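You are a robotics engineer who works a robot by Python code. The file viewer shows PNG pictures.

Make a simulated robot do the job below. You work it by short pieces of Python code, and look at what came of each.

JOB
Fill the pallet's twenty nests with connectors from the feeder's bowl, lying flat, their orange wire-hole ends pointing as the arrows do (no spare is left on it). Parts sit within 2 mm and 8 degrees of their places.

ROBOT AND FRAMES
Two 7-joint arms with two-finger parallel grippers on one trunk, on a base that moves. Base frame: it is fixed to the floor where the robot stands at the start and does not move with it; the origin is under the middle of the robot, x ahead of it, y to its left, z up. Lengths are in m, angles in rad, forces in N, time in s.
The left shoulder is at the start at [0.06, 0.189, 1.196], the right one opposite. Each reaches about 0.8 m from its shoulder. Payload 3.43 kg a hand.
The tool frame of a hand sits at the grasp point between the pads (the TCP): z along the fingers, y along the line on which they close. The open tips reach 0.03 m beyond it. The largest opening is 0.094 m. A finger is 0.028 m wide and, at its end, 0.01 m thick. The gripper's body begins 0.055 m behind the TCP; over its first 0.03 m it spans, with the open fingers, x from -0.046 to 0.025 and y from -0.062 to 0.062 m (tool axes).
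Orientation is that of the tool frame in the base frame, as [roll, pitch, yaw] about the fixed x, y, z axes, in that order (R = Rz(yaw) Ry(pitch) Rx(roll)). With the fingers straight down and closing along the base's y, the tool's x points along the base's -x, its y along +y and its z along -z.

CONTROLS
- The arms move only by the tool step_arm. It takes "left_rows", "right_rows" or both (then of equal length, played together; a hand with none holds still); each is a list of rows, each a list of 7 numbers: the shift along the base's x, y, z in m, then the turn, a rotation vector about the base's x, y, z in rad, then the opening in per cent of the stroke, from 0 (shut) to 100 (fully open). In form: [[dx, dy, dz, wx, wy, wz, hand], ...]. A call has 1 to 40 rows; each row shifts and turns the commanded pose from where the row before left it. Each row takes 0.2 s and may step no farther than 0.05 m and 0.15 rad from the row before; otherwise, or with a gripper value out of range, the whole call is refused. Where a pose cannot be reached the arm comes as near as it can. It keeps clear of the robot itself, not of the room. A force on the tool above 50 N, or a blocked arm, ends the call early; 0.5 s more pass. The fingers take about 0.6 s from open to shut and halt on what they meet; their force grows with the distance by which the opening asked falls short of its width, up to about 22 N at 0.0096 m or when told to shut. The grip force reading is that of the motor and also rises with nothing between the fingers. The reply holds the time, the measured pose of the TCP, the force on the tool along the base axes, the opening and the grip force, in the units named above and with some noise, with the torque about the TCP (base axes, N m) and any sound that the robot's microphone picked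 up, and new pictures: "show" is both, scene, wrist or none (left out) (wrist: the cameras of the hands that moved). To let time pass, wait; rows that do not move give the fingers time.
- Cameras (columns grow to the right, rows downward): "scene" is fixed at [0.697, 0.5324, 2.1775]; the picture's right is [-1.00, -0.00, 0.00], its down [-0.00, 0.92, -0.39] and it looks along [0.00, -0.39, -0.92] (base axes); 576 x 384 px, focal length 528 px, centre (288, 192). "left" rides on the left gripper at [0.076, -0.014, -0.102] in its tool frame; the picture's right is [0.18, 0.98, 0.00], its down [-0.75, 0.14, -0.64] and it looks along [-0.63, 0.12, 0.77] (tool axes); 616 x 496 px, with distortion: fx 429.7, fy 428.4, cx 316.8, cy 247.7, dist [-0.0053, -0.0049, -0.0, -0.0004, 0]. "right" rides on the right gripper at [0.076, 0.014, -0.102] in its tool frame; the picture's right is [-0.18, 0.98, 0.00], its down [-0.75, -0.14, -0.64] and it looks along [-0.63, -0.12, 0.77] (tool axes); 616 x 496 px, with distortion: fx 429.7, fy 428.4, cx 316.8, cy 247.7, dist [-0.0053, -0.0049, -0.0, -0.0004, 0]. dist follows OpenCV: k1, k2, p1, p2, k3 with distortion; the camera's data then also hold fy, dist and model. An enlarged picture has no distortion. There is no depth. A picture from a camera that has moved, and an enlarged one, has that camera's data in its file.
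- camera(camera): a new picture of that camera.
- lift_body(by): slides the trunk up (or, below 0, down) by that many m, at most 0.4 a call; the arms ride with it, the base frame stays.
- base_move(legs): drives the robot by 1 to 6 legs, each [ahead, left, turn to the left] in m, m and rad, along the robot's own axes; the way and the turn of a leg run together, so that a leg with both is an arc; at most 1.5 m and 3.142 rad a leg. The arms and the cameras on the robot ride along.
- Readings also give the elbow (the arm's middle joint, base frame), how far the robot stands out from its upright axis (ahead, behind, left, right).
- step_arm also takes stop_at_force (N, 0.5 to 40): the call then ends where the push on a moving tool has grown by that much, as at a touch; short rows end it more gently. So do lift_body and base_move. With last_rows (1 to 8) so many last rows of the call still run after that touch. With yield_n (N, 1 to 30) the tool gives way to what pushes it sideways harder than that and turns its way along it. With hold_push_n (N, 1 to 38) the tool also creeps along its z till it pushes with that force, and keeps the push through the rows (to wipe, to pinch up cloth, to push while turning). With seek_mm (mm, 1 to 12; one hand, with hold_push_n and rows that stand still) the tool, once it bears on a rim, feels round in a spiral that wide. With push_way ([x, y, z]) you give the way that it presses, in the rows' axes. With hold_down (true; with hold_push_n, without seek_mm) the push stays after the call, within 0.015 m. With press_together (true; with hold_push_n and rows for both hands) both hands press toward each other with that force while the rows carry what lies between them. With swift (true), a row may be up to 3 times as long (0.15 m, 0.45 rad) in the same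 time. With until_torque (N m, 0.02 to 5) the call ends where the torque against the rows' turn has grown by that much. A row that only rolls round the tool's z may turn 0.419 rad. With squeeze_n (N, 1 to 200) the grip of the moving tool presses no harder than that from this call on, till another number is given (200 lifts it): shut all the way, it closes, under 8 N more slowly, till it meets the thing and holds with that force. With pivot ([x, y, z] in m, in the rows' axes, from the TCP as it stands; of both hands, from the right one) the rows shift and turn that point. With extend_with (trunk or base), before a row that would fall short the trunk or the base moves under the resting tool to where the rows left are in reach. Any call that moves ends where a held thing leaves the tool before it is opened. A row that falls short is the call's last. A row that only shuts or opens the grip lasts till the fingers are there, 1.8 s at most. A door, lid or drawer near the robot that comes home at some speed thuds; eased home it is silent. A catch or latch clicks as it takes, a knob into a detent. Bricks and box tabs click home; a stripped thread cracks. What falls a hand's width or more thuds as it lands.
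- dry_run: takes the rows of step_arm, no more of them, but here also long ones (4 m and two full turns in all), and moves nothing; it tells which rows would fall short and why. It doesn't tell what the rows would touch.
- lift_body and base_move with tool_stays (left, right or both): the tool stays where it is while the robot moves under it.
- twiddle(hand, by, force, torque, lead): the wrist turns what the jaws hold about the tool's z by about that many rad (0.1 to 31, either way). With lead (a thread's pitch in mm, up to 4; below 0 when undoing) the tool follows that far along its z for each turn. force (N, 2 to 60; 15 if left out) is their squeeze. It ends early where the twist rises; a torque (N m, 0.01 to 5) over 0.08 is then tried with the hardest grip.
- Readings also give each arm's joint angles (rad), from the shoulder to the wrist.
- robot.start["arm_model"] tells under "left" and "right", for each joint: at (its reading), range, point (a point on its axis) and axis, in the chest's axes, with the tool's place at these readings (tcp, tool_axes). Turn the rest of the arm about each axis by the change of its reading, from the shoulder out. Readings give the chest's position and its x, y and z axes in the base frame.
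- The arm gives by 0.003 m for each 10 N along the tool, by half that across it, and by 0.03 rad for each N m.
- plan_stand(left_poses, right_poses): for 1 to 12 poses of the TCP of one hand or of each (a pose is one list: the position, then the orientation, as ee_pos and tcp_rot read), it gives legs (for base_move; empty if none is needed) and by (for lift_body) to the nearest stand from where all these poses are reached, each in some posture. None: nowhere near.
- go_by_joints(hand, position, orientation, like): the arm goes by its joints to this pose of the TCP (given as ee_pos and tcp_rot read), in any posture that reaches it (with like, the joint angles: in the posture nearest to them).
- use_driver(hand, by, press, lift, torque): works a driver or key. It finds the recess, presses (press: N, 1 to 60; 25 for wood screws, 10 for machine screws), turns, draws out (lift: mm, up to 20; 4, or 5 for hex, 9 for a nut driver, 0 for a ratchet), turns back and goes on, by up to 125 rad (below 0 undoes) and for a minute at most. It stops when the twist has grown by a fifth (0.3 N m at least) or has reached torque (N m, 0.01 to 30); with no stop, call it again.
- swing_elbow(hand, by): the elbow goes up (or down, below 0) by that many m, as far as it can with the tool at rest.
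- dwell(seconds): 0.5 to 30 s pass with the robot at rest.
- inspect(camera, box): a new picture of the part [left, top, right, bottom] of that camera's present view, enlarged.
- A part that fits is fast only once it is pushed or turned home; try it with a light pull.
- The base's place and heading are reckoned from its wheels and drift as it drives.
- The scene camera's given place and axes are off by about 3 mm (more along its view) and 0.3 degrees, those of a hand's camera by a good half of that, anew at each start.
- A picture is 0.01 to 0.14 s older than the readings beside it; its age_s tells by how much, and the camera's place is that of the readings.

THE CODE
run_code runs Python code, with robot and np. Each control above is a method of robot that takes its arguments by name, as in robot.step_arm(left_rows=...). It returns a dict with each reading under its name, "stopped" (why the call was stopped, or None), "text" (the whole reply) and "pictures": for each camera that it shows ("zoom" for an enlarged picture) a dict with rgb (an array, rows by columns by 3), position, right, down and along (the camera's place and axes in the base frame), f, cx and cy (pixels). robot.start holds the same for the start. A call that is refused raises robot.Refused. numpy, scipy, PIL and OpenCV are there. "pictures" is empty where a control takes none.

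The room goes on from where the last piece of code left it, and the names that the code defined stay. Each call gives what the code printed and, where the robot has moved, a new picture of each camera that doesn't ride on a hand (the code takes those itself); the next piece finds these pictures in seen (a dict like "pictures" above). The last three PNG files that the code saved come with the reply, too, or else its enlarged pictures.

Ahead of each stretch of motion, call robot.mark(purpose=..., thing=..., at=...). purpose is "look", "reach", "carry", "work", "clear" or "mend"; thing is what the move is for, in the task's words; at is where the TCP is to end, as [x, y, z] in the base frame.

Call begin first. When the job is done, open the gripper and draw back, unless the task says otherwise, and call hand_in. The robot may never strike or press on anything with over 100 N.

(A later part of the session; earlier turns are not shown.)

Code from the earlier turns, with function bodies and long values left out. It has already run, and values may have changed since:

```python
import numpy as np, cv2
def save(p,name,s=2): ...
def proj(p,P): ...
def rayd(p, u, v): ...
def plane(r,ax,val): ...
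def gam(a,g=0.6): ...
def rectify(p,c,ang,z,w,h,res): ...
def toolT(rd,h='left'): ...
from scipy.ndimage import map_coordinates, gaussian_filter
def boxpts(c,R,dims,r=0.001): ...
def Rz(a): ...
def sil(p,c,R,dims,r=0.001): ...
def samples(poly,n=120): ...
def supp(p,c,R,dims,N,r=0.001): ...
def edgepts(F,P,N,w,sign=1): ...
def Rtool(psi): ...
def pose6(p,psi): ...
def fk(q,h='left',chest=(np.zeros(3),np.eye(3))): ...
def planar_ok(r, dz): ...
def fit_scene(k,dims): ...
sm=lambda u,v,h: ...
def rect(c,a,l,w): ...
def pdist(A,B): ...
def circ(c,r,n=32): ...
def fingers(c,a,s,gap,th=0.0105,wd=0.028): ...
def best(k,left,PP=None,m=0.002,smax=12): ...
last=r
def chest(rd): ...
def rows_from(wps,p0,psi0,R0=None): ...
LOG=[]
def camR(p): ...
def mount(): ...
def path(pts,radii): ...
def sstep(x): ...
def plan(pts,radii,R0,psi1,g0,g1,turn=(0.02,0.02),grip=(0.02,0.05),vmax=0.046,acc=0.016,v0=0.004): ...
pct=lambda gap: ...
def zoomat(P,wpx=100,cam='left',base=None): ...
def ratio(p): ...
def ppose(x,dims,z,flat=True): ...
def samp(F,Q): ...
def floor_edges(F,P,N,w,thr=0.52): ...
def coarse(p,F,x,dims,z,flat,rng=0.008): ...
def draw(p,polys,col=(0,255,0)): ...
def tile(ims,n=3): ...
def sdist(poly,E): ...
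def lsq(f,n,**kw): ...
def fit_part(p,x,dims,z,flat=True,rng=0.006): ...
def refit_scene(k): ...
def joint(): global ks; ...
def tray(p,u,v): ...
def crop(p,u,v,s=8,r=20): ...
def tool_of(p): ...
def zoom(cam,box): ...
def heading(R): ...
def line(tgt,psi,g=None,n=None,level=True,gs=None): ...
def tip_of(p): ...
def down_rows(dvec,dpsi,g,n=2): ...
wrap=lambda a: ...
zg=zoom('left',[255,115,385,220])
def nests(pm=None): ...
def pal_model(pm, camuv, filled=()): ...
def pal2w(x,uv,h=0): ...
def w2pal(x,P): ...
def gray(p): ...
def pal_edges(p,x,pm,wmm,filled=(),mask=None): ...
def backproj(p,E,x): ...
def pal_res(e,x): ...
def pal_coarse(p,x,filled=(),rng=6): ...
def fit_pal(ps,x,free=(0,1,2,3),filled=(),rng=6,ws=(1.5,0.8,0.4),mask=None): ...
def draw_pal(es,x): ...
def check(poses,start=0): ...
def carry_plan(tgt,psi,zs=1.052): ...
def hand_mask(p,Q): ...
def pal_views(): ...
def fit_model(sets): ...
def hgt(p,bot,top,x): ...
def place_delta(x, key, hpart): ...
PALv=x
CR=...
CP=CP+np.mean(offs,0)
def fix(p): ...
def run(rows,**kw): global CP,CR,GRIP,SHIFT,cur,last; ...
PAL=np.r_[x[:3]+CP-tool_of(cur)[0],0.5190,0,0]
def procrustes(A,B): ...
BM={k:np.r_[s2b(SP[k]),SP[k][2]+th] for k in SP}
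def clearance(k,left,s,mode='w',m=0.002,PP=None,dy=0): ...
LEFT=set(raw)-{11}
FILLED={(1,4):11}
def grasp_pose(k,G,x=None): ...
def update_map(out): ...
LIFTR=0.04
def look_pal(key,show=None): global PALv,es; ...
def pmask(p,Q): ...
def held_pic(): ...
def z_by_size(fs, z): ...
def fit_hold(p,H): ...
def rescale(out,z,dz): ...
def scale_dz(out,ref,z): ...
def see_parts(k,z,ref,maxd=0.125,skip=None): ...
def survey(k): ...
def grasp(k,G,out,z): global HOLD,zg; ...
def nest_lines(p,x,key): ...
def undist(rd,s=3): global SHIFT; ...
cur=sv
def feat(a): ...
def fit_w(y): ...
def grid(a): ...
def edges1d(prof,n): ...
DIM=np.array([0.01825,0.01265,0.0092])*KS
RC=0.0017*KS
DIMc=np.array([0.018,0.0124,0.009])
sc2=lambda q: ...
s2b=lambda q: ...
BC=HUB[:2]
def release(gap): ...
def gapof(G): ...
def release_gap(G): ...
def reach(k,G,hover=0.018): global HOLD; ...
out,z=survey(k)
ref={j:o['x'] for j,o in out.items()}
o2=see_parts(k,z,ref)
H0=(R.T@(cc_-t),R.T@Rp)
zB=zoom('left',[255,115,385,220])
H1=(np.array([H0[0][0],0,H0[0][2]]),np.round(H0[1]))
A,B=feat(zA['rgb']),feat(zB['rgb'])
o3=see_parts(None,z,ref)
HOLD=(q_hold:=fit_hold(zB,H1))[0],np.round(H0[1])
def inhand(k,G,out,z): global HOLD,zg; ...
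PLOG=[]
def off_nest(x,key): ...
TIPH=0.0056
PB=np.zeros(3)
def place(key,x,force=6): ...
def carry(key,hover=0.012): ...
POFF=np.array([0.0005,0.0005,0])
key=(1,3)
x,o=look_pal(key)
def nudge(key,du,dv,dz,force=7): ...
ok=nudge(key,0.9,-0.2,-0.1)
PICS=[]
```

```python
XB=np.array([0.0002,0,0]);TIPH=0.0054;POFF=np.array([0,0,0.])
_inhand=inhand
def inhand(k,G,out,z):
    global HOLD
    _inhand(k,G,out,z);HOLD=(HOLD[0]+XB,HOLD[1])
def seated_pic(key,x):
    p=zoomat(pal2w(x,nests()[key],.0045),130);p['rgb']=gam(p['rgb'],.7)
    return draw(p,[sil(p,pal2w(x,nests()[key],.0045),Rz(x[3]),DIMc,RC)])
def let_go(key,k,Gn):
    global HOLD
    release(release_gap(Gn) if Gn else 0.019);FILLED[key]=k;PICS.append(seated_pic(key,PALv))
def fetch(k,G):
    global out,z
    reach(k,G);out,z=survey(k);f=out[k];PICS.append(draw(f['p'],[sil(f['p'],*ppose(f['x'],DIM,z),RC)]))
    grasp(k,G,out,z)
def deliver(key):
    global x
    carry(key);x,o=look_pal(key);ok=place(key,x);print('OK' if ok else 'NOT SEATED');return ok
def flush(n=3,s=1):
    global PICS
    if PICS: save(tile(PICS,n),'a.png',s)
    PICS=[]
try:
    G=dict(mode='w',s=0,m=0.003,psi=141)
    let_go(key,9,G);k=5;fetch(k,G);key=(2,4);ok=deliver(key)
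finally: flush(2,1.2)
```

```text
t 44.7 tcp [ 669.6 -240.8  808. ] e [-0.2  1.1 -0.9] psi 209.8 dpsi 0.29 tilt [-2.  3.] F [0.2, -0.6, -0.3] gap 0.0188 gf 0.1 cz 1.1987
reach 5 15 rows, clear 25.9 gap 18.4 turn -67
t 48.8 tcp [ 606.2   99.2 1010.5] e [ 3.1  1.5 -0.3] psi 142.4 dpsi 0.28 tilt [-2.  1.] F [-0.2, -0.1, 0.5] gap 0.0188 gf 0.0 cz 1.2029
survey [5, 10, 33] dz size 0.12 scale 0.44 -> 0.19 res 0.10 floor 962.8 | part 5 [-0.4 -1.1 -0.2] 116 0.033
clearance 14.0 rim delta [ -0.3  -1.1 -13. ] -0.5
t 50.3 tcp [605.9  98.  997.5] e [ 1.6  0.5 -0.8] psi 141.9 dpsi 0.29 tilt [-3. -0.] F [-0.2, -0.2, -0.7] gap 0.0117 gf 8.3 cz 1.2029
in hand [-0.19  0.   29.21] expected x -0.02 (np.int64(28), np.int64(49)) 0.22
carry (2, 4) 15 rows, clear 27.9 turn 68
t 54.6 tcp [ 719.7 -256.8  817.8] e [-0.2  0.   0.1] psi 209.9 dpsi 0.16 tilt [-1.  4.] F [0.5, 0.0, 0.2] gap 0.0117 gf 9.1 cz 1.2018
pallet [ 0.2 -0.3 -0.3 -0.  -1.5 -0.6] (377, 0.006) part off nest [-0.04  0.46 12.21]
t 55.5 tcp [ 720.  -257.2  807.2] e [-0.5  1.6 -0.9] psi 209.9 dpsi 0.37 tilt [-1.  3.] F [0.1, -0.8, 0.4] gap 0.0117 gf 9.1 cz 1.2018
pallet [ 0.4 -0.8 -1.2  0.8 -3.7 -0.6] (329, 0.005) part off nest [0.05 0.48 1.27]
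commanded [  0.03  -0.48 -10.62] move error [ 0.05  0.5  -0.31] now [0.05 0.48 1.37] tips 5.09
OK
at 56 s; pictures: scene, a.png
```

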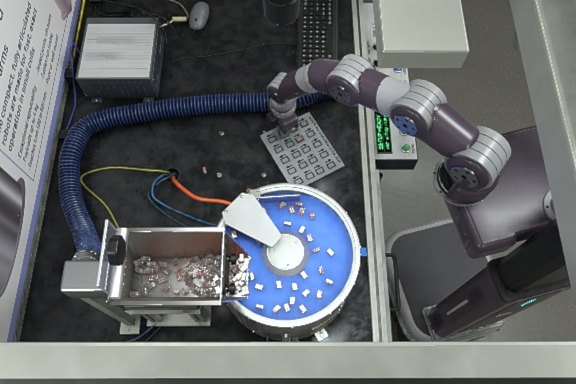

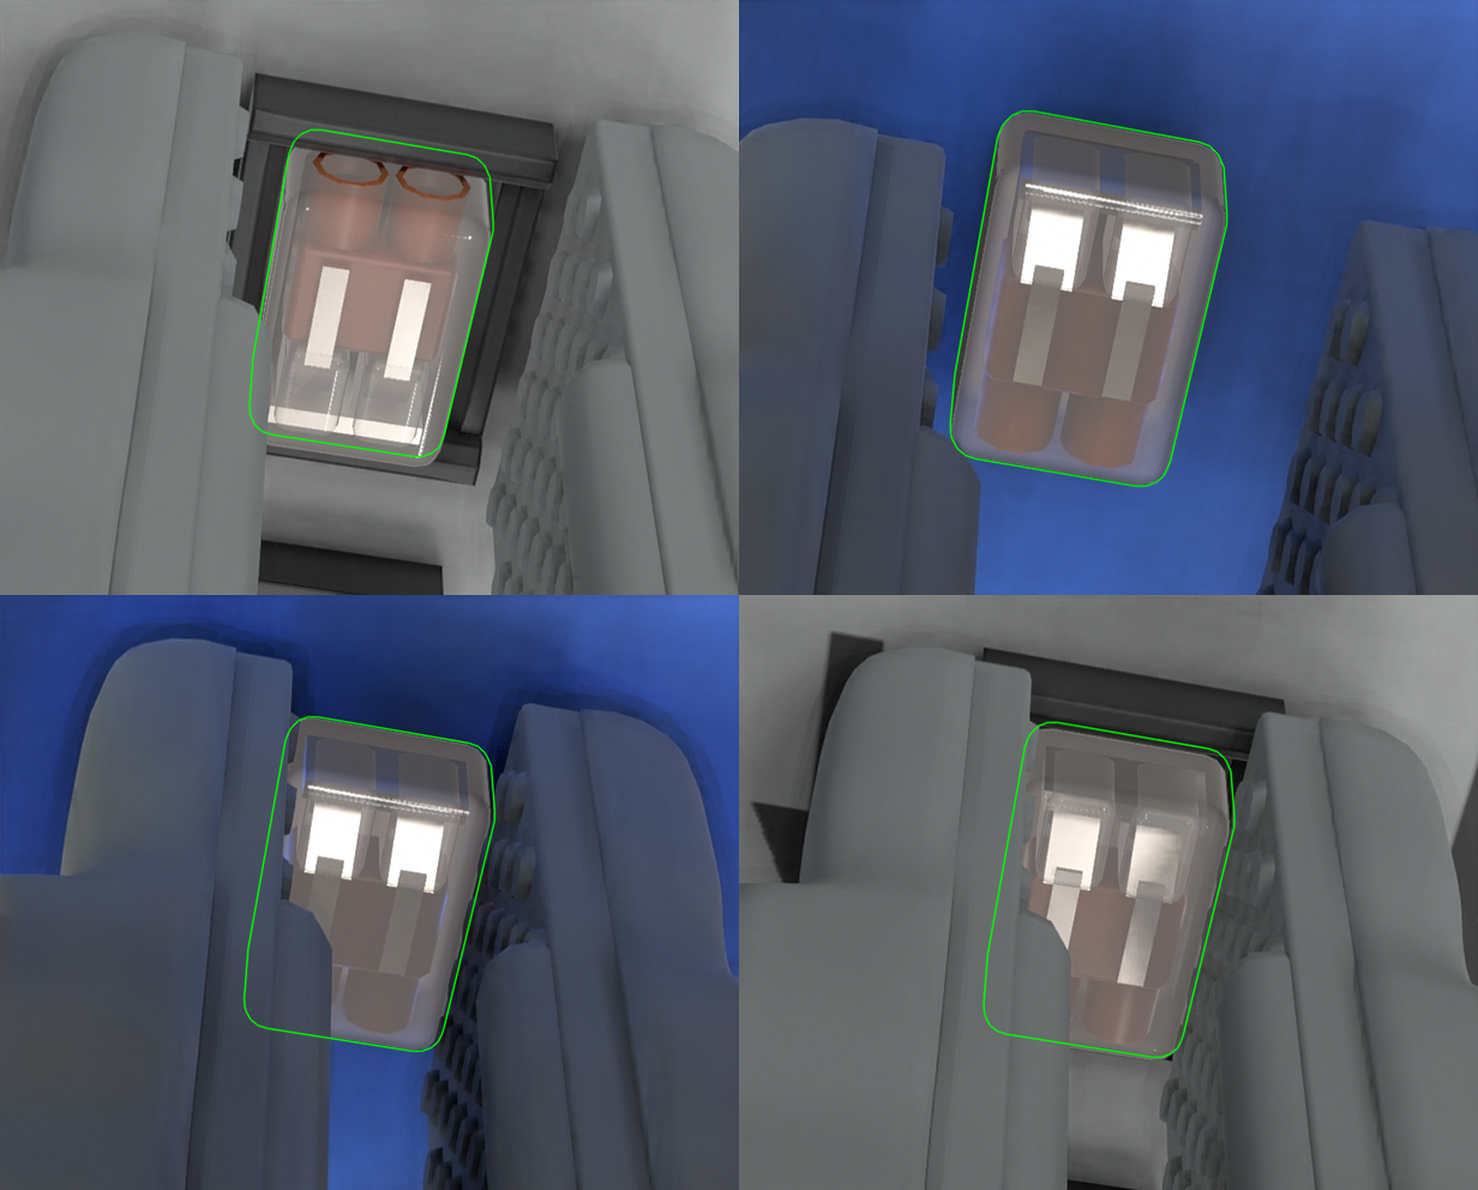

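```python
PB=np.array([0,0.00025,0])
def let_go(key,k,Gn):
    release(release_gap(Gn) if Gn else 0.019);FILLED[key]=k;x,_=look_pal(key);PICS.append(seated_pic(key,x))
def cycle(kn,Gn,keyn):
    global k,G,key,ok
    assert ok
    let_go(key,k,Gn);k,G=kn,Gn;ok=False;fetch(k,G);key=keyn;ok=deliver(key)
try: cycle(10,dict(mode='w',s=0,m=0.003,psi=131),(3,4))
finally: flush(2,1.0)
```

```text
t 56.1 tcp [ 720.  -257.2  807.2] e [-0.3  1.9 -1.1] psi 210.0 dpsi 0.38 tilt [-2.  3.] F [0.1, -0.6, -0.2] gap 0.0187 gf 0.1 cz 1.2018
pallet [ 0.2 -1.1 -1.2  0.7 -3.5 -0.7] (312, 0.012) part off nest [0.34 0.66 1.07]
reach 10 17 rows, clear 22.1 gap 18.4 turn -79
t 60.6 tcp [ 598.6  172.2 1010.5] e [-0.6 -0.1 -2.2] psi 131.1 dpsi 0.33 tilt [0. 2.] F [0.6, 0.0, 0.0] gap 0.0187 gf 0.0 cz 1.2015
survey [10, 12, 34, 35] dz size 0.17 scale 0.26 -> 0.18 res 0.24 floor 963.8 | part 10 [ 1.4 -0.8 -0.1] 118 0.063
clearance 5.0 33 delta [  1.4  -0.8 -12. ] -0.4
t 62.0 tcp [600.1 171.3 998.5] e [ 2.1  0.9 -0.9] psi 130.6 dpsi 0.23 tilt [-3.  2.] F [0.3, -0.7, 1.1] gap 0.012 gf 8.4 cz 1.2015
in hand [ 0.48  0.   28.48] expected x -0.07 (np.int64(28), np.int64(49)) 0.26
carry (3, 4) 17 rows, clear 23.4 turn 79
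t 66.4 tcp [ 753.3 -237.6  817.1] e [-1.   0.9 -1.3] psi 209.8 dpsi 0.09 tilt [-4.  4.] F [0.4, -0.2, -0.7] gap 0.012 gf 8.6 cz 1.2023
pallet [ 1.   0.2 -1.2 -2.3 -3.6 -4.3] (290, 0.005) part off nest [-0.75  0.52 11.3 ]
t 67.4 tcp [ 754.3 -238.   808.1] e [0.3 0.6 0.1] psi 210.0 dpsi 0.44 tilt [-3.  3.] F [-1.6, 0.2, 3.3] gap 0.012 gf 8.9 cz 1.2021
pallet [ 0.2 -0.3 -1.  -0.2 -3.2 -4.6] (250, 0.008) part off nest [ 0.77 -0.33  3.55]
commanded [ 0.77 -0.82 -8.97] move error [ 0.75 -0.03  1.23] now [ 0.77 -0.33  3.65] tips 6.63
NOT SEATED
at 67 s; pictures: scene, a.png
```

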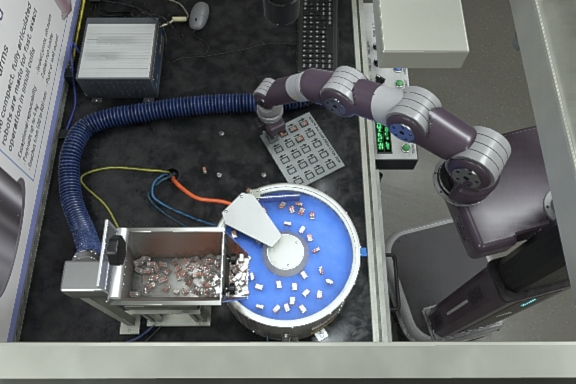

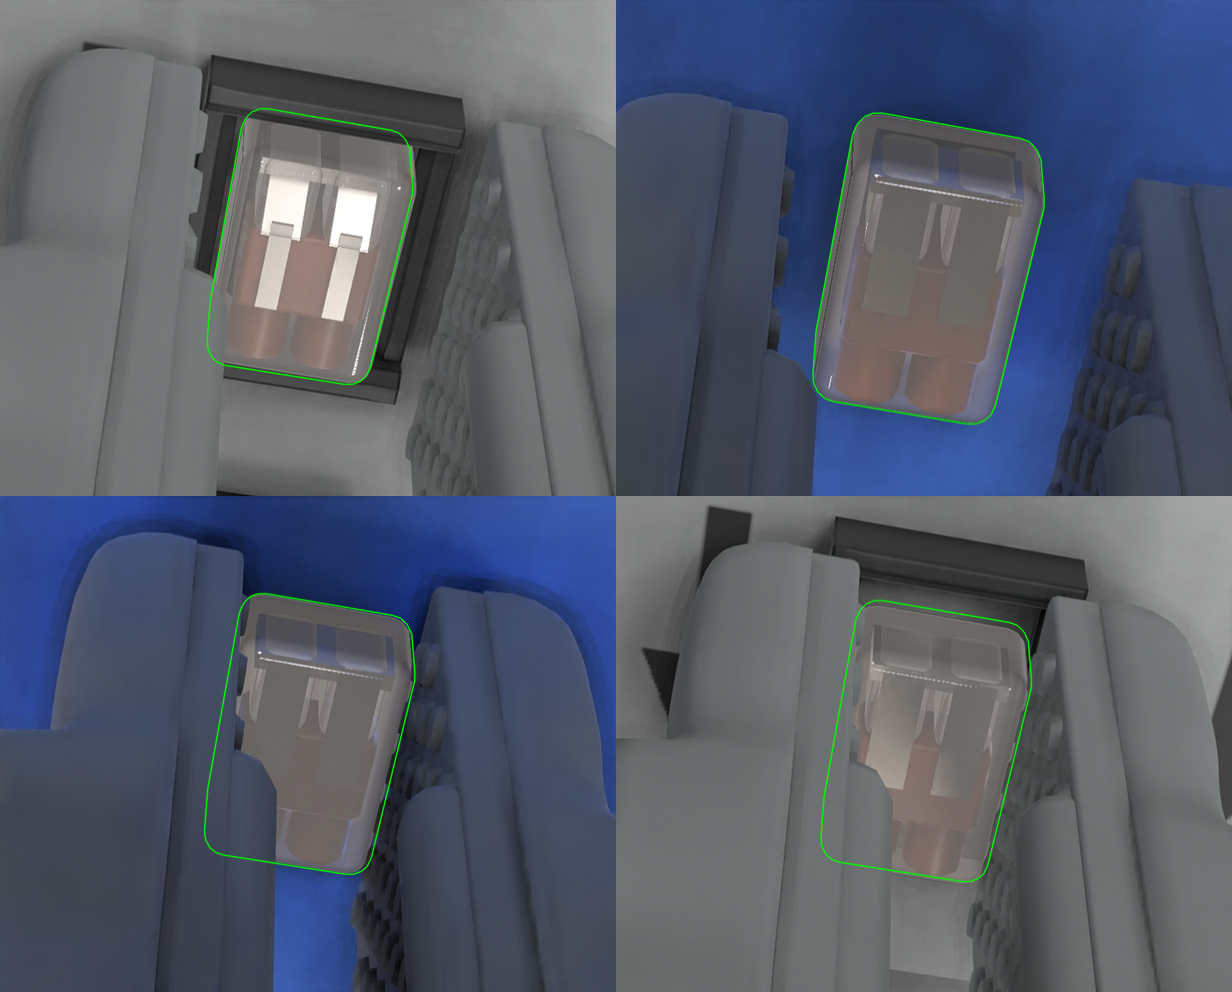

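```python
try: ok=nudge(key,-0.9,0.2,0.0);print(ok)
finally: flush(1,1.0)
```

```text
t 68.3 tcp [ 753.5 -238.2  808.1] e [0.1 1.2 0.2] psi 209.9 dpsi 0.39 tilt [-4.  5.] F [0.7, -0.4, 0.1] gap 0.012 gf 9.2 cz 1.2013
pallet [ 0.  -0.9  0.8 -1.2 -2.9 -3.7] (251, 0.009) part off nest [0.34 0.37 1.86]
nudge -0.9 0.2 0.0 moved [-0.43  0.7  -1.69] now [0.34 0.37 1.96] tips 4.94 [0.04, 0.04, -0.02]
True
at 68 s; pictures: scene, a.png
```

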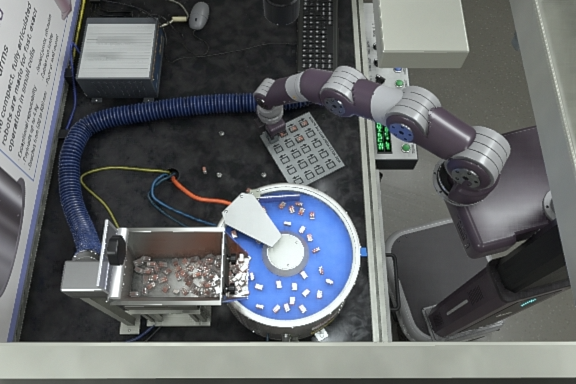

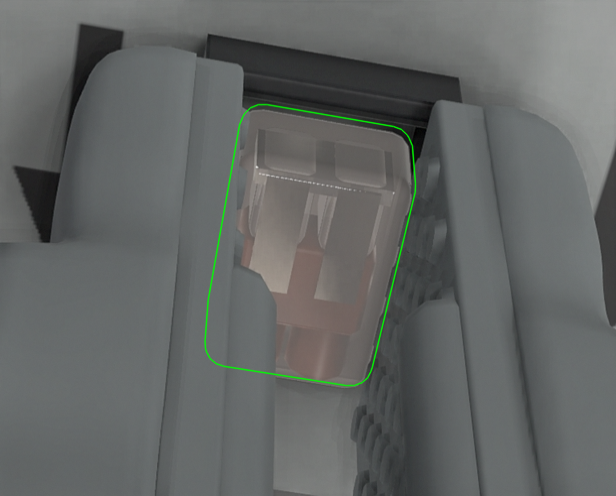

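```python
PUV=np.array([-0.25,-1.1]);HEXP=np.array([0.0,-0.43]);GAIN=0.35
POFF=Rz(PAL[3])@np.r_[PUV,0]/1000;BOFF=np.array([0.0009,-0.0011,0]);NEED=[np.array([-0.3,-1.36]),np.array([0,-0.96]),np.array([-0.47,-1.0])]
def place(key,x,force=7):
    hp=max(0.0008,TIPH-(HOLD[0][2]+0.0045-0.030))
    d,dp=place_delta(x,key,hp-0.0001);assert np.linalg.norm(d[:2])<0.005 and abs(dp)<0.05
    o0=off_nest(x,key);dev=(-(d@Rz(x[3]))[:2]*1000)-HEXP;soft=np.clip(dev,-1.5,1.5);corr=-(GAIN*soft+(dev-soft))
    d=Rz(x[3])@np.r_[corr/1000,d[2]]
    if abs(dp)<0.008: dp=0
    r=run(down_rows(d,dp,GRIP,3),stop_at_force=force)
    x,o=look_pal(key);o=off_nest(x,key);cmd=d@Rz(x[3])*1000
    need=PUV+corr-o[:2];PLOG.append((key,o0,cmd,o,need,r['left_wrist_force'],bool(r['stopped'])))
    print('hover',o0.round(2),'commanded',cmd.round(2),'now',o.round(2),'need',need.round(2),'tips %.2f'%w2pal(x,tip_of(cur))[2])
    PICS.append(held_pic())
    return (not r['stopped']) and o[2]<3.3 and abs(o[0])<0.9 and abs(o[1])<1.0 and r['left_wrist_force'][2]<2.5
try: cycle(13,dict(mode='w',s=-0.001,m=0.003,psi=280),(0,3))
finally: flush(2,1.0)
```

```text
t 68.9 tcp [ 753.5 -238.2  808.1] e [0.1 0.9 0.6] psi 209.9 dpsi 0.39 tilt [-5.  5.] F [0.5, -1.2, -0.5] gap 0.0189 gf 0.0 cz 1.2013
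pallet [ 0.1 -0.6  0.7 -1.3 -3.  -3.3] (239, 0.008) part off nest [0.12 0.17 2.35]
reach 13 18 rows, clear 19.2 gap 18.4 turn 70
t 73.5 tcp [ 719.7  250.4 1010.5] e [-1.   0.5 -1.4] psi 279.8 dpsi 0.27 tilt [-6. -3.] F [-0.7, -0.3, -0.6] gap 0.0189 gf 0.1 cz 1.2027
survey [12, 13, 15, 34, 35, 37] dz size 0.49 scale 0.81 -> 0.67 res 0.14 floor 963.9 | part 13 [ 1.  -1.   0.9] 120 0.079
clearance 4.6 hub delta [  0.2   0.2 -11.9] 0.6
t 74.8 tcp [720.  250.6 998.6] e [-1.4  2.2  0.3] psi 280.3 dpsi 0.13 tilt [ 2. -4.] F [0.2, -0.7, -0.5] gap 0.0119 gf 8.6 cz 1.2027
in hand [ 1.15  0.   28.68] expected x 0.93 (np.int64(27), np.int64(49)) 0.24
carry (0, 3) 18 rows, clear 19.7 turn -70
t 78.8 tcp [ 638.9 -258.2  817.3] e [ 0.7  0.1 -0.5] psi 209.8 dpsi 0.03 tilt [-3.  3.] F [-0.1, -0.4, 0.0] gap 0.0119 gf 9.4 cz 1.2013
pallet [-0.5 -0.4  0.1 -0.2 -2.4 -0.3] (342, 0.012) part off nest [ 0.31 -0.92 11.14]
t 79.8 tcp [ 638.7 -258.1  808.3] e [-0.  -0.9 -0.1] psi 209.7 dpsi -0.0 tilt [-4.  1.] F [-0.8, 0.3, 2.4] gap 0.0119 gf 8.6 cz 1.2013
pallet [ 0.3 -0.1 -0.5 -0.5 -3.9  1.4] (278, 0.011) part off nest [-0.66 -0.71  3.03]
hover [ 0.31 -0.92 11.24] commanded [-0.11  0.16 -9.02] now [-0.66 -0.71  3.13] need [ 0.3  -0.23] tips 6.31
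OK
at 80 s; pictures: scene, a.png
```

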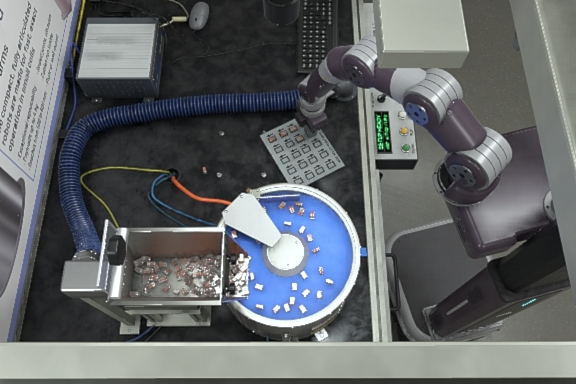

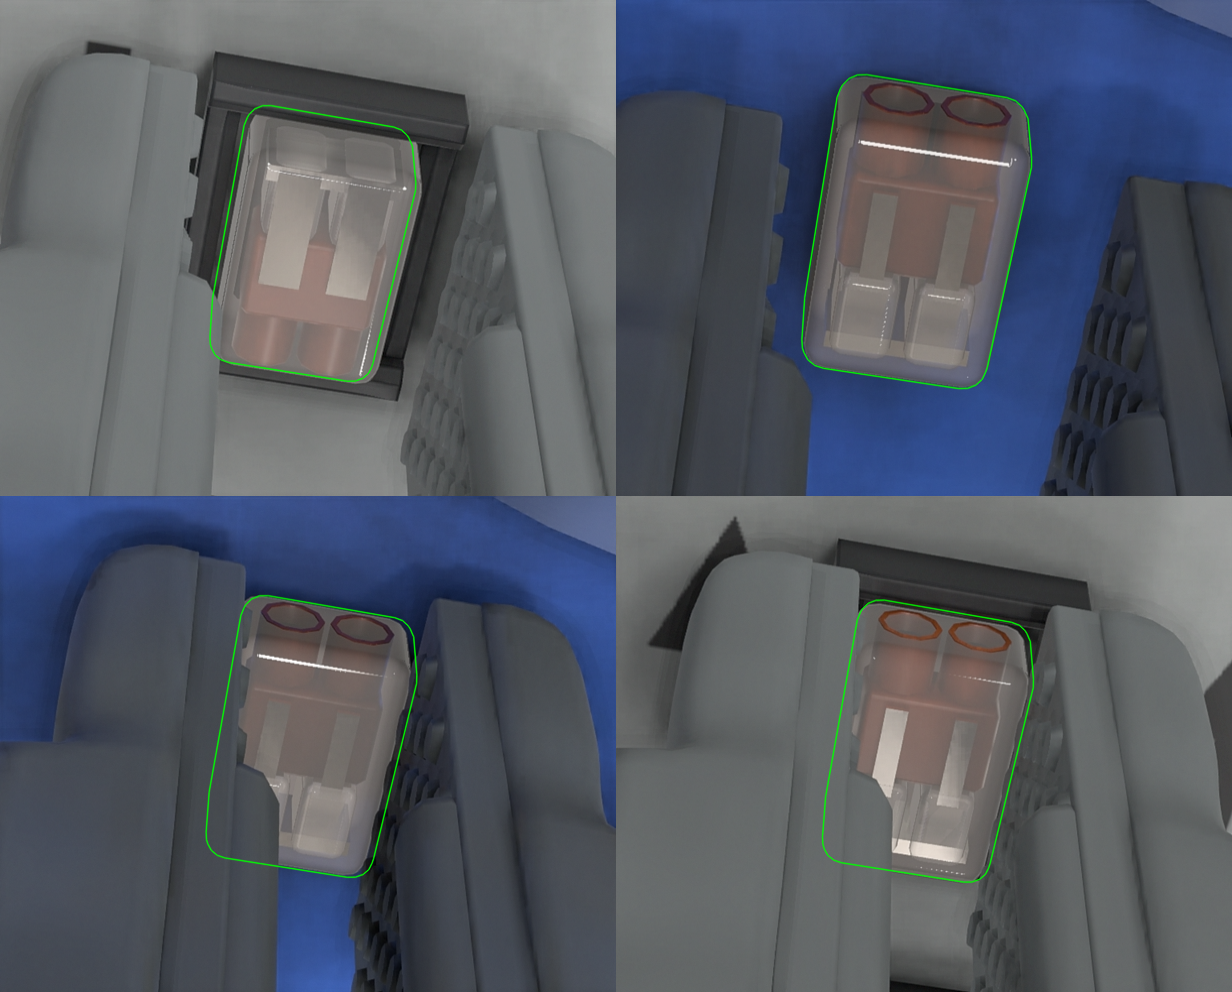

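```python
try: ok=nudge(key,0.5,0.7,0.0);print(ok)
finally: flush(1,1.0)
```

```text
t 81.3 tcp [ 638.8 -257.2  808.3] e [ 0.3  1.5 -1.1] psi 209.8 dpsi 0.11 tilt [-4.  0.] F [-1.5, -1.1, -0.6] gap 0.0119 gf 8.8 cz 1.2013
pallet [ 0.5 -0.6 -0.8  0.7 -4.1  0.2] (277, 0.022) part off nest [-0.11  0.66  2.32]
nudge 0.5 0.7 0.0 moved [ 0.54  1.37 -0.71] now [-0.11  0.66  2.42] tips 5.60 [-0.08, 0.04, -0.01]
True
at 81 s; pictures: scene, a.png
```

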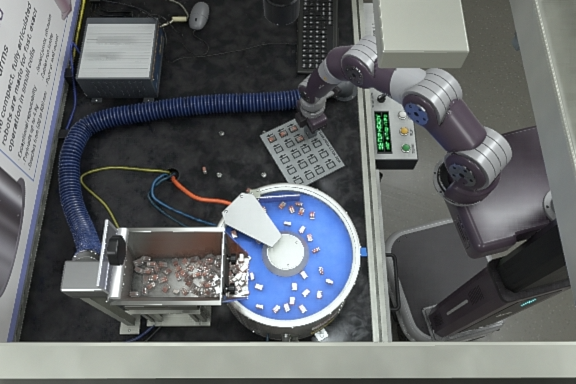

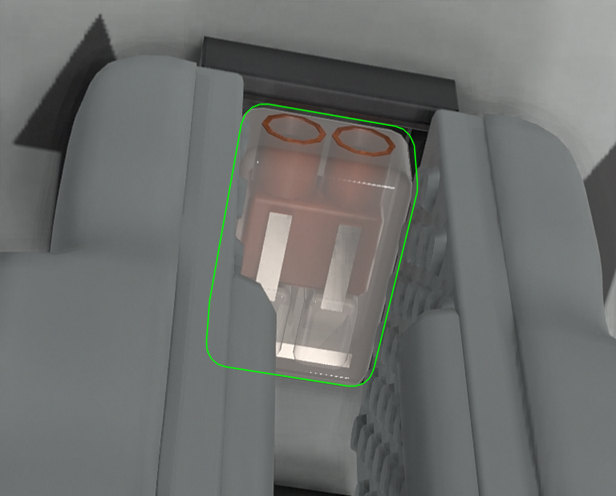

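```python
def options(k,m=0.003,modes='wl',ss=range(-12,13,2),left=None):
    for mode in modes: print(k,round(np.degrees(BM[k][2])%360),mode,' '.join('%d:%.1f(%s)'%((s,)+(lambda c:(c[0]*1000,c[1]))(clearance(k,left or LEFT,s/1000,mode,m))) for s in ss))
options(12,modes='w');options(21,modes='w')
PUV=np.array([-0.1,-1.05]);POFF=Rz(PAL[3])@np.r_[PUV,0]/1000;HEXP=np.array([0.1,-0.5])
try: cycle(12,dict(mode='w',s=-0.0055,m=0.0028,psi=123),(2,3))
finally: flush(2,1.0)
```

```text
12 303 w -12:3.9(16) -10:3.9(14) -8:3.9(14) -6:3.9(14) -4:2.5(hub) -2:0.5(hub) 0:-1.4(hub) 2:-3.4(hub) 4:-5.4(hub) 6:-7.4(hub) 8:-9.4(hub) 10:-11.4(hub) 12:-13.4(hub)
21 306 w -12:-6.9(rim) -10:-5.0(rim) -8:-3.2(rim) -6:-1.3(rim) -4:0.5(rim) -2:2.3(rim) 0:3.1(18) 2:1.1(18) 4:-0.9(18) 6:-2.7(18) 8:-4.2(18) 10:-5.8(18) 12:-7.3(18)
t 81.8 tcp [ 638.8 -257.2  808.3] e [ 0.5  1.7 -0.9] psi 209.9 dpsi 0.13 tilt [-3.  1.] F [-0.3, 0.5, 0.2] gap 0.0179 gf 0.0 cz 1.2013
pallet [ 0.5 -1.4 -0.2  0.4 -3.3 -2. ] (246, 0.012) part off nest [0.36 1.27 2.08]
reach 12 18 rows, clear 20.8 gap 18.0 turn -86
t 86.4 tcp [ 659.3  230.7 1010.5] e [-0.1 -0.3  1.6] psi 123.5 dpsi 0.14 tilt [-3. -1.] F [0.1, -0.5, 0.0] gap 0.0179 gf 0.0 cz 1.2017
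survey [12, 15, 16, 18, 19, 34] dz size 0.02 scale 0.02 -> 0.02 res 0.30 floor 961.7 | part 12 [ 1.4 -0.4  0.1] 89 0.059
clearance 4.0 hub delta [  0.6   0.7 -14.1] -0.1
t 88.1 tcp [659.8 231.4 996.4] e [ 0.6 -0.3  0.1] psi 123.5 dpsi 0.15 tilt [ 4. -1.] F [-0.5, 0.1, -0.1] gap 0.0121 gf 9.0 cz 1.2017
in hand [-8.7   0.   35.89] expected x -5.39 (np.int64(0), np.int64(45)) 0.24
Traceback (most recent call last):
  File "code52", line 16, in fetch
    grasp(k,G,out,z)
    ~~~~~^^^^^^^^^^^
  File "code37", line 43, in grasp
    LEFT.discard(k);return inhand(k,G,out,z)
                           ~~~~~~^^^^^^^^^^^
  File "code52", line 6, in inhand
    _inhand(k,G,out,z);HOLD=(HOLD[0]+XB,HOLD[1])
    ~~~~~~~^^^^^^^^^^^
  File "code50", line 9, in inhand
    assert min(nn)>=5 and abs(c1[0]-c0[0])<0.002 and 0.0265<c1[2]<0.0315
           ^^^^^^^^^^^^^^^^^^^^^^^^^^^^^^^^^^^^^^^^^^^^^^^^^^^^^^^^^^^^^
AssertionError
at 88 s; pictures: scene, a.png
```

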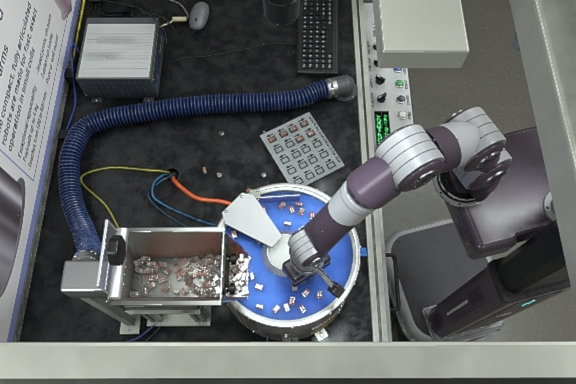

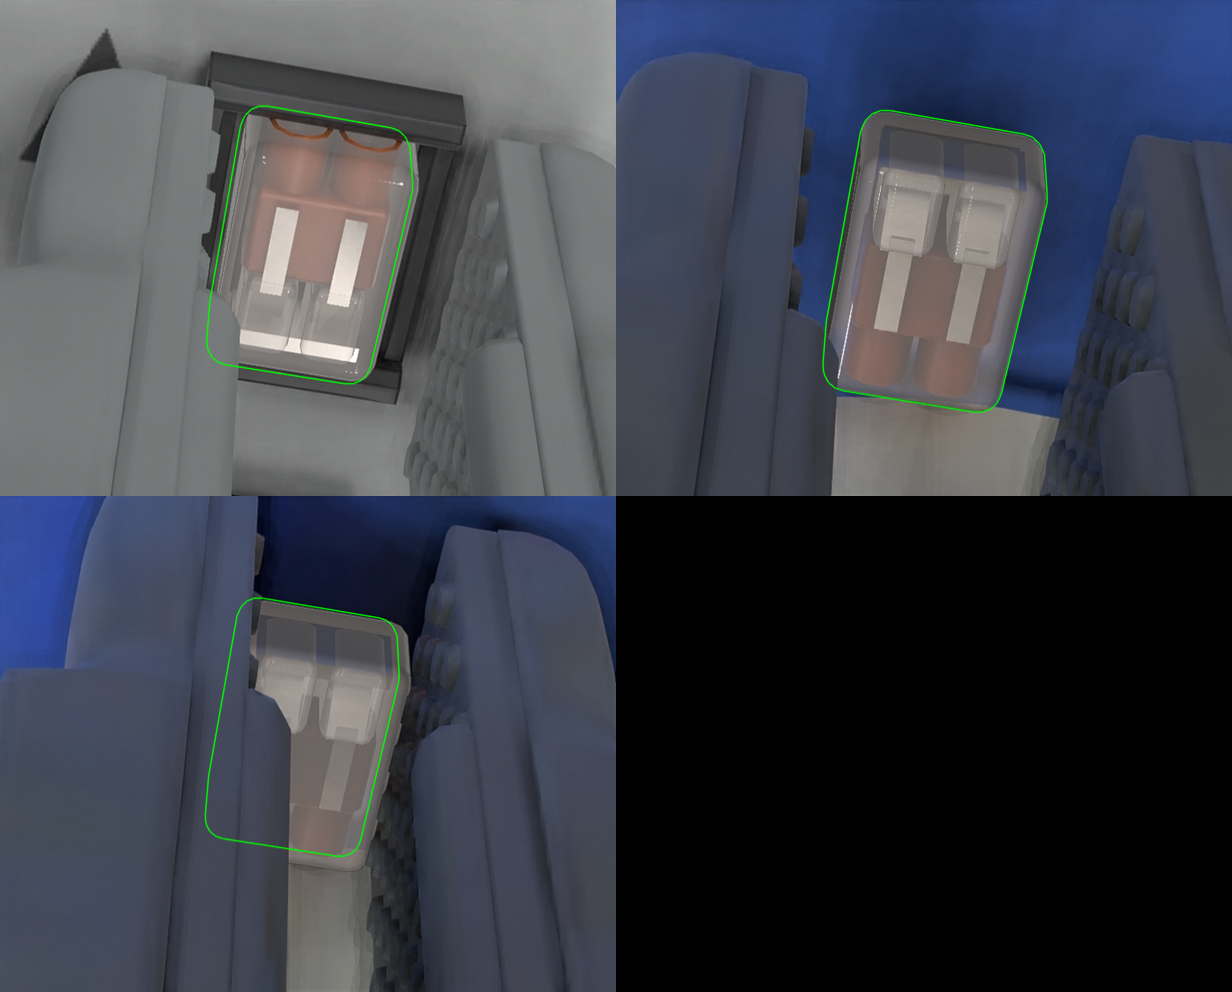

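```python
def grad_edges(p,P,N,w):
    a=gaussian_filter(np.log(p['rgb'].astype(float)+10),(1,1,0));t=np.arange(-w,w+.01,.25)
    Q=P[:,None]+t[None,:,None]*N[:,None]
    v=np.stack([samp(a[...,c],Q) for c in range(3)],-1);g=np.linalg.norm(np.gradient(np.nan_to_num(v),axis=1),axis=-1)
    k=g.mean(0).argmax();return P+(t[k]+0.5)*N,g.mean(0)[k]
def fit_hold2(p,H):
    t,R=tool_of(p);F=ratio(p);c=H[0].copy();mk=lambda c:sil(p,t+R@c,R@H[1],DIM,RC)
    def sides(c,ww):
        P,N=samples(mk(c),300);E,ok=floor_edges(F,P,N,ww)
        uL=proj(p,t+R@np.array([0.014,-p['gap']/2+0.0022,0.012]))[0]
        near=N[:,1]<-0.95;far=(N[:,1]>0.97)&(P[:,0]>uL+4)
        return P,N,E,ok,near,far
    for ww in (25,10):
        P,N,E,ok,near,far=sides(c,ww);use=ok&near if (ok&near).sum()>=8 else ok&far
        q=lsq(lambda y:sdist(mk(c+[y[0]/1000,0,0]),E[use]),1,loss='soft_l1');c=c+[(q.x[0]-1)/1000,0,0]
    c1=c.copy()
    for ww in (7,4):
        P,N,E,ok,near,far=sides(c,ww)
        EE=[E[ok&m] if (ok&m).sum()>=8 else grad_edges(p,P[m],N[m],ww)[0] for m in (near,far)];how=[bool((ok&m).sum()>=8) for m in (near,far)]
        q=lsq(lambda y:np.concatenate([sdist(mk(c+np.array([y[0]-0.55*y[1],0,y[1]])/1000),e)/np.sqrt(len(e))*5 for e in EE]),2,loss='soft_l1');y=q.x-1;c=c+np.array([y[0]-0.55*y[1],0,y[1]])/1000
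    return c,c1,how
H=(np.array([-0.0054,0,0.0286]),HOLD[1]);c,c1,how=fit_hold2(zg,H);print(c*1000,c1*1000,how)
t,R=tool_of(zg);big=dict(zg,rgb=cv2.resize(gam(zg['rgb'],.7),None,fx=2,fy=2,interpolation=cv2.INTER_CUBIC),f=zg['f']*2,cx=zg['cx']*2,cy=zg['cy']*2)
save(draw(big,[sil(big,t+R@c,R@H[1],DIM,RC)]),'a.png',1)
```

```text
[-4.6597  0.     28.0845] [-4.9235  0.     28.6   ] [True, False]
at 88 s; pictures: a.png
```

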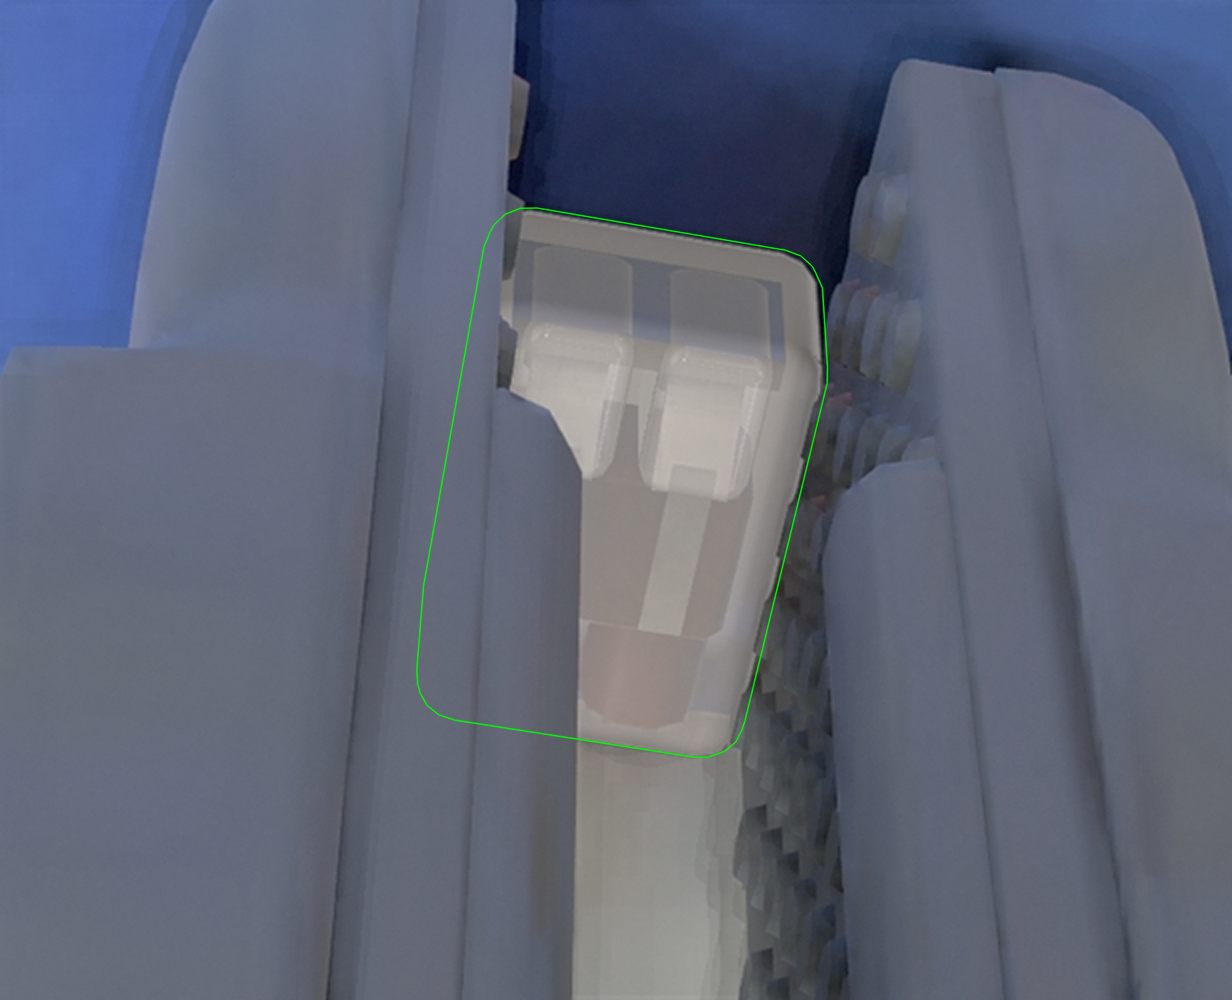

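```python
def inhand(k,G,out,z):
    global HOLD,zg
    f=out[k];t,R=tool_of(cur);c,Rp,_=ppose(f['x'],DIM,z);c0=R.T@(c-t);H=(np.array([c0[0],0,0.0286]),np.round(R.T@Rp))
    zg=zoomat(t+R@H[0],130);c,c1,how=fit_hold2(zg,H);w=0.75 if all(how) else 0.5;cc=w*c+(1-w)*c1;HOLD=(cc+XB,H[1])
    print('in hand',(c*1000).round(2),'at prior depth',(c1*1000).round(2),'expected x %.2f'%(c0[0]*1000),how)
    PICS.append(draw(zg,[sil(zg,t+R@c,R@H[1],DIM,RC)]))
    assert abs(c[0]-c0[0])<0.002 and 0.0268<c[2]<0.031
HOLD=((c+c1)/2+XB,H[1])
try: key=(2,3);ok=deliver(key)
finally: flush(1,1.0)
```

```text
carry (2, 3) 18 rows, clear 17.6 turn 86
t 92.9 tcp [ 696.3 -225.3  817. ] e [-0.6  1.2 -0.5] psi 210.0 dpsi 0.27 tilt [-3.  3.] F [0.0, 0.0, -0.5] gap 0.0121 gf 9.6 cz 1.2021
pallet [ 0.9 -0.1 -1.  -1.  -3.7 -0.5] (490, 0.027) part off nest [-0.81 -0.44 12.28]
t 93.8 tcp [ 696.6 -225.2  807.2] e [-1.2  0.3  2.1] psi 210.1 dpsi 0.34 tilt [-3.  5.] F [0.2, 0.5, 2.5] gap 0.0121 gf 8.8 cz 1.2022
pallet [ 0.6  0.2  1.  -0.1 -2.1 -0.7] (442, 0.011) part off nest [-0.46 -0.78  3.1 ]
hover [-0.81 -0.44 12.38] commanded [ 0.31 -0.03 -9.82] now [-0.46 -0.78  3.2 ] need [ 0.67 -0.29] tips 6.04
NOT SEATED
at 94 s; pictures: scene, a.png
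```

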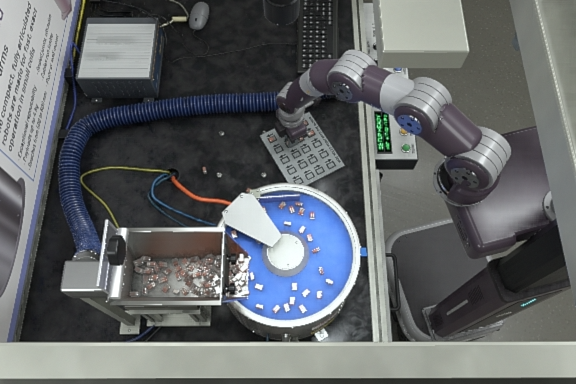

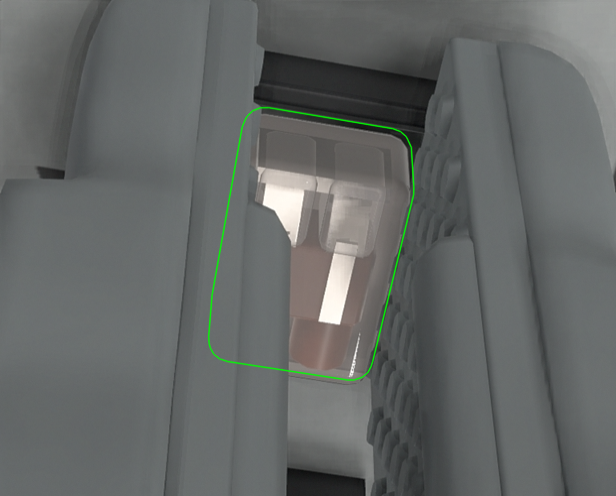

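```python
PUV=np.array([0.05,-0.55]);POFF=Rz(PAL[3])@np.r_[PUV,0]/1000;HEXP=np.array([0.0,0.05]);GAIN=np.array([0.55,0.9])
try: ok=nudge(key,0.2,0.5,0.0);print(ok)
finally: flush(1,1.0)
```

```text
t 94.4 tcp [ 696.5 -224.7  807.2] e [-0.8 -0.  -0.1] psi 210.1 dpsi 0.32 tilt [1. 5.] F [2.1, 1.3, 1.0] gap 0.0121 gf 9.1 cz 1.2021
pallet [ 0.7  0.5 -0.3  0.1 -2.5 -2.8] (437, 0.013) part off nest [-0.33 -0.62  2.16]
nudge 0.2 0.5 0.0 moved [ 0.13  0.16 -0.94] now [-0.33 -0.62  2.26] tips 5.10 [0.05, -0.08, -0.02]
True
at 94 s; pictures: scene, a.png
```

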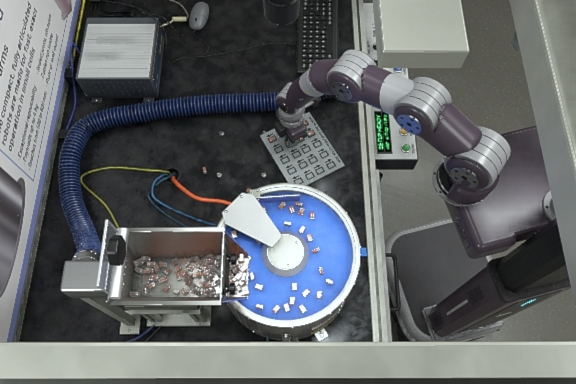

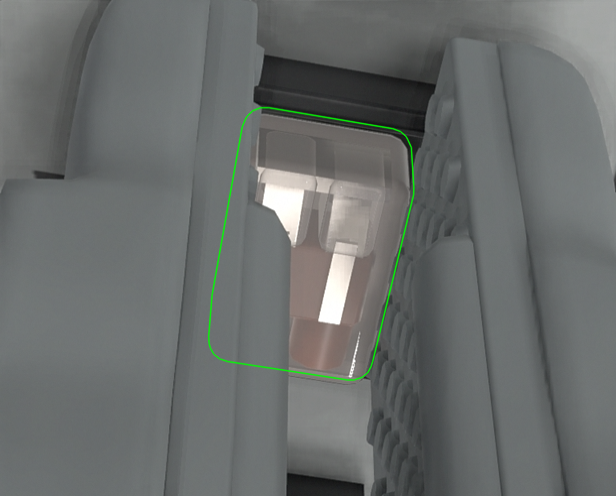

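```python
options(14,modes='w',m=0.0028)
try: cycle(14,dict(mode='w',s=0.0045,m=0.0028,psi=278),(1,2))
finally: flush(2,1.0)
```

```text
14 278 w -12:-6.1(16) -10:-6.1(16) -8:-6.1(16) -6:-5.4(16) -4:-3.8(16) -2:-2.2(16) 0:-0.5(16) 2:1.1(16) 4:2.7(16) 6:4.3(16) 8:5.2(hub) 10:3.2(hub) 12:1.2(hub)
t 95.1 tcp [ 696.5 -224.7  807.2] e [-1.4 -0.1 -0. ] psi 210.0 dpsi 0.31 tilt [-0.  5.] F [0.8, 0.4, 0.0] gap 0.0177 gf 0.0 cz 1.2021
pallet [ 1.2  0.6 -0.3  0.1 -2.6 -2.3] (430, 0.011) part off nest [-0.84 -0.37  2.21]
reach 14 17 rows, clear 19.3 gap 18.0 turn 68
t 99.5 tcp [ 684.3  249.3 1010.5] e [-2.1  0.  -0.2] psi 278.0 dpsi 0.42 tilt [-5. -4.] F [-0.3, -0.9, 0.6] gap 0.0177 gf 0.1 cz 1.2013
survey [14, 15, 34, 35, 36] dz size -0.76 scale -0.19 -> -0.39 res 0.14 floor 962.2 | part 14 [ 1.5 -0.8  0.8] 101 0.02
clearance 3.2 16 delta [  0.8   0.4 -13.6] 0.4
t 101.2 tcp [685.1 249.7 996.9] e [-1.5  0.9 -1.4] psi 278.6 dpsi 0.57 tilt [-4. -5.] F [-0.5, 0.6, 0.0] gap 0.0118 gf 9.0 cz 1.2013
in hand [-5.1  0.  27.2] at prior depth [-5.84  0.   28.6 ] expected x -4.55 [True, True]
carry (1, 2) 17 rows, clear 20.1 turn -68
t 105.6 tcp [ 646.4 -207.2  816.2] e [-2.1  1.1  1.3] psi 210.1 dpsi 0.39 tilt [2. 2.] F [0.9, 0.1, -0.5] gap 0.0119 gf 8.8 cz 1.2007
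pallet [ 1.5 -0.1  0.8  1.2 -3.3 -0.6] (440, 0.016) part off nest [-1.14  0.27 12.37]
t 106.5 tcp [ 647.1 -207.   807.1] e [-0.1 -0.   1.6] psi 210.1 dpsi 0.39 tilt [3. 1.] F [-0.8, -0.3, -0.1] gap 0.0119 gf 8.8 cz 1.2008
pallet [ 0.3 -0.5  0.7  1.2 -4.  -1.1] (436, 0.012) part off nest [ 0.74 -0.21  3.67]
hover [-1.14  0.27 12.47] commanded [ 0.62 -0.19 -9.12] now [ 0.74 -0.21  3.77] need [-0.07 -0.54] tips 5.80
NOT SEATED
at 107 s; pictures: scene, a.png
```

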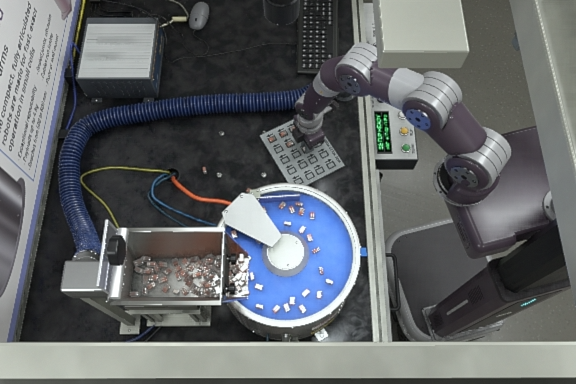

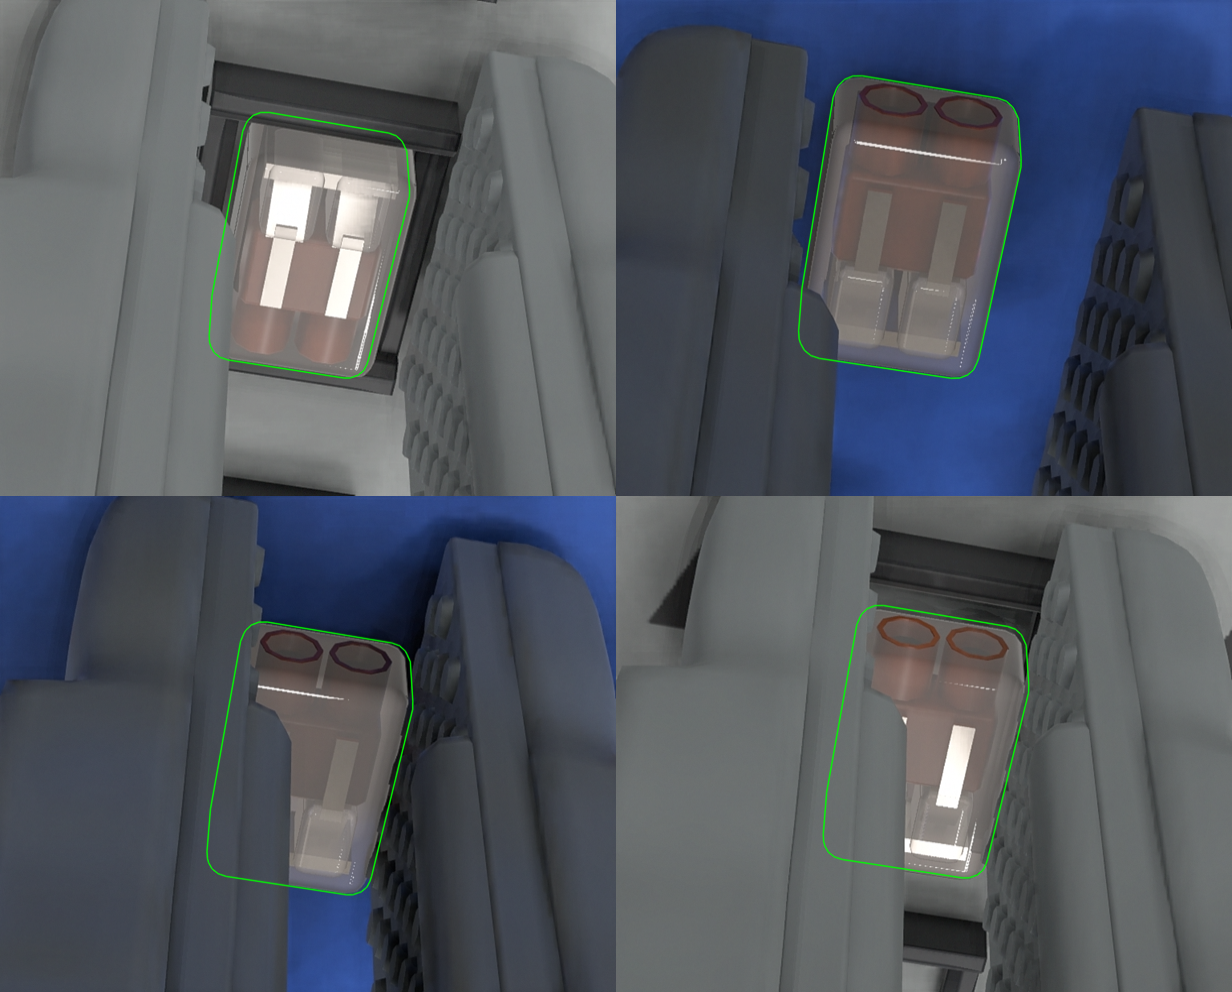

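```python
GAIN=np.array([0.2,0.9])
try: ok=nudge(key,-0.5,0.1,-0.7);print(ok)
finally: flush(1,1.0)
```

```text
t 107.1 tcp [ 646.6 -207.2  806.4] e [ 0.2 -0.3  2. ] psi 210.1 dpsi 0.37 tilt [2. 1.] F [0.6, -1.4, 0.9] gap 0.0119 gf 9.2 cz 1.2007
pallet [-0.1 -0.2  0.7  1.1 -4.2 -1.5] (432, 0.028) part off nest [ 0.45 -0.55  3.38]
nudge -0.5 0.1 -0.7 moved [-0.29 -0.34 -0.29] now [ 0.45 -0.55  3.48] tips 5.51 [-0.03, 0.01, -0.02]
True
at 107 s; pictures: scene, a.png
```

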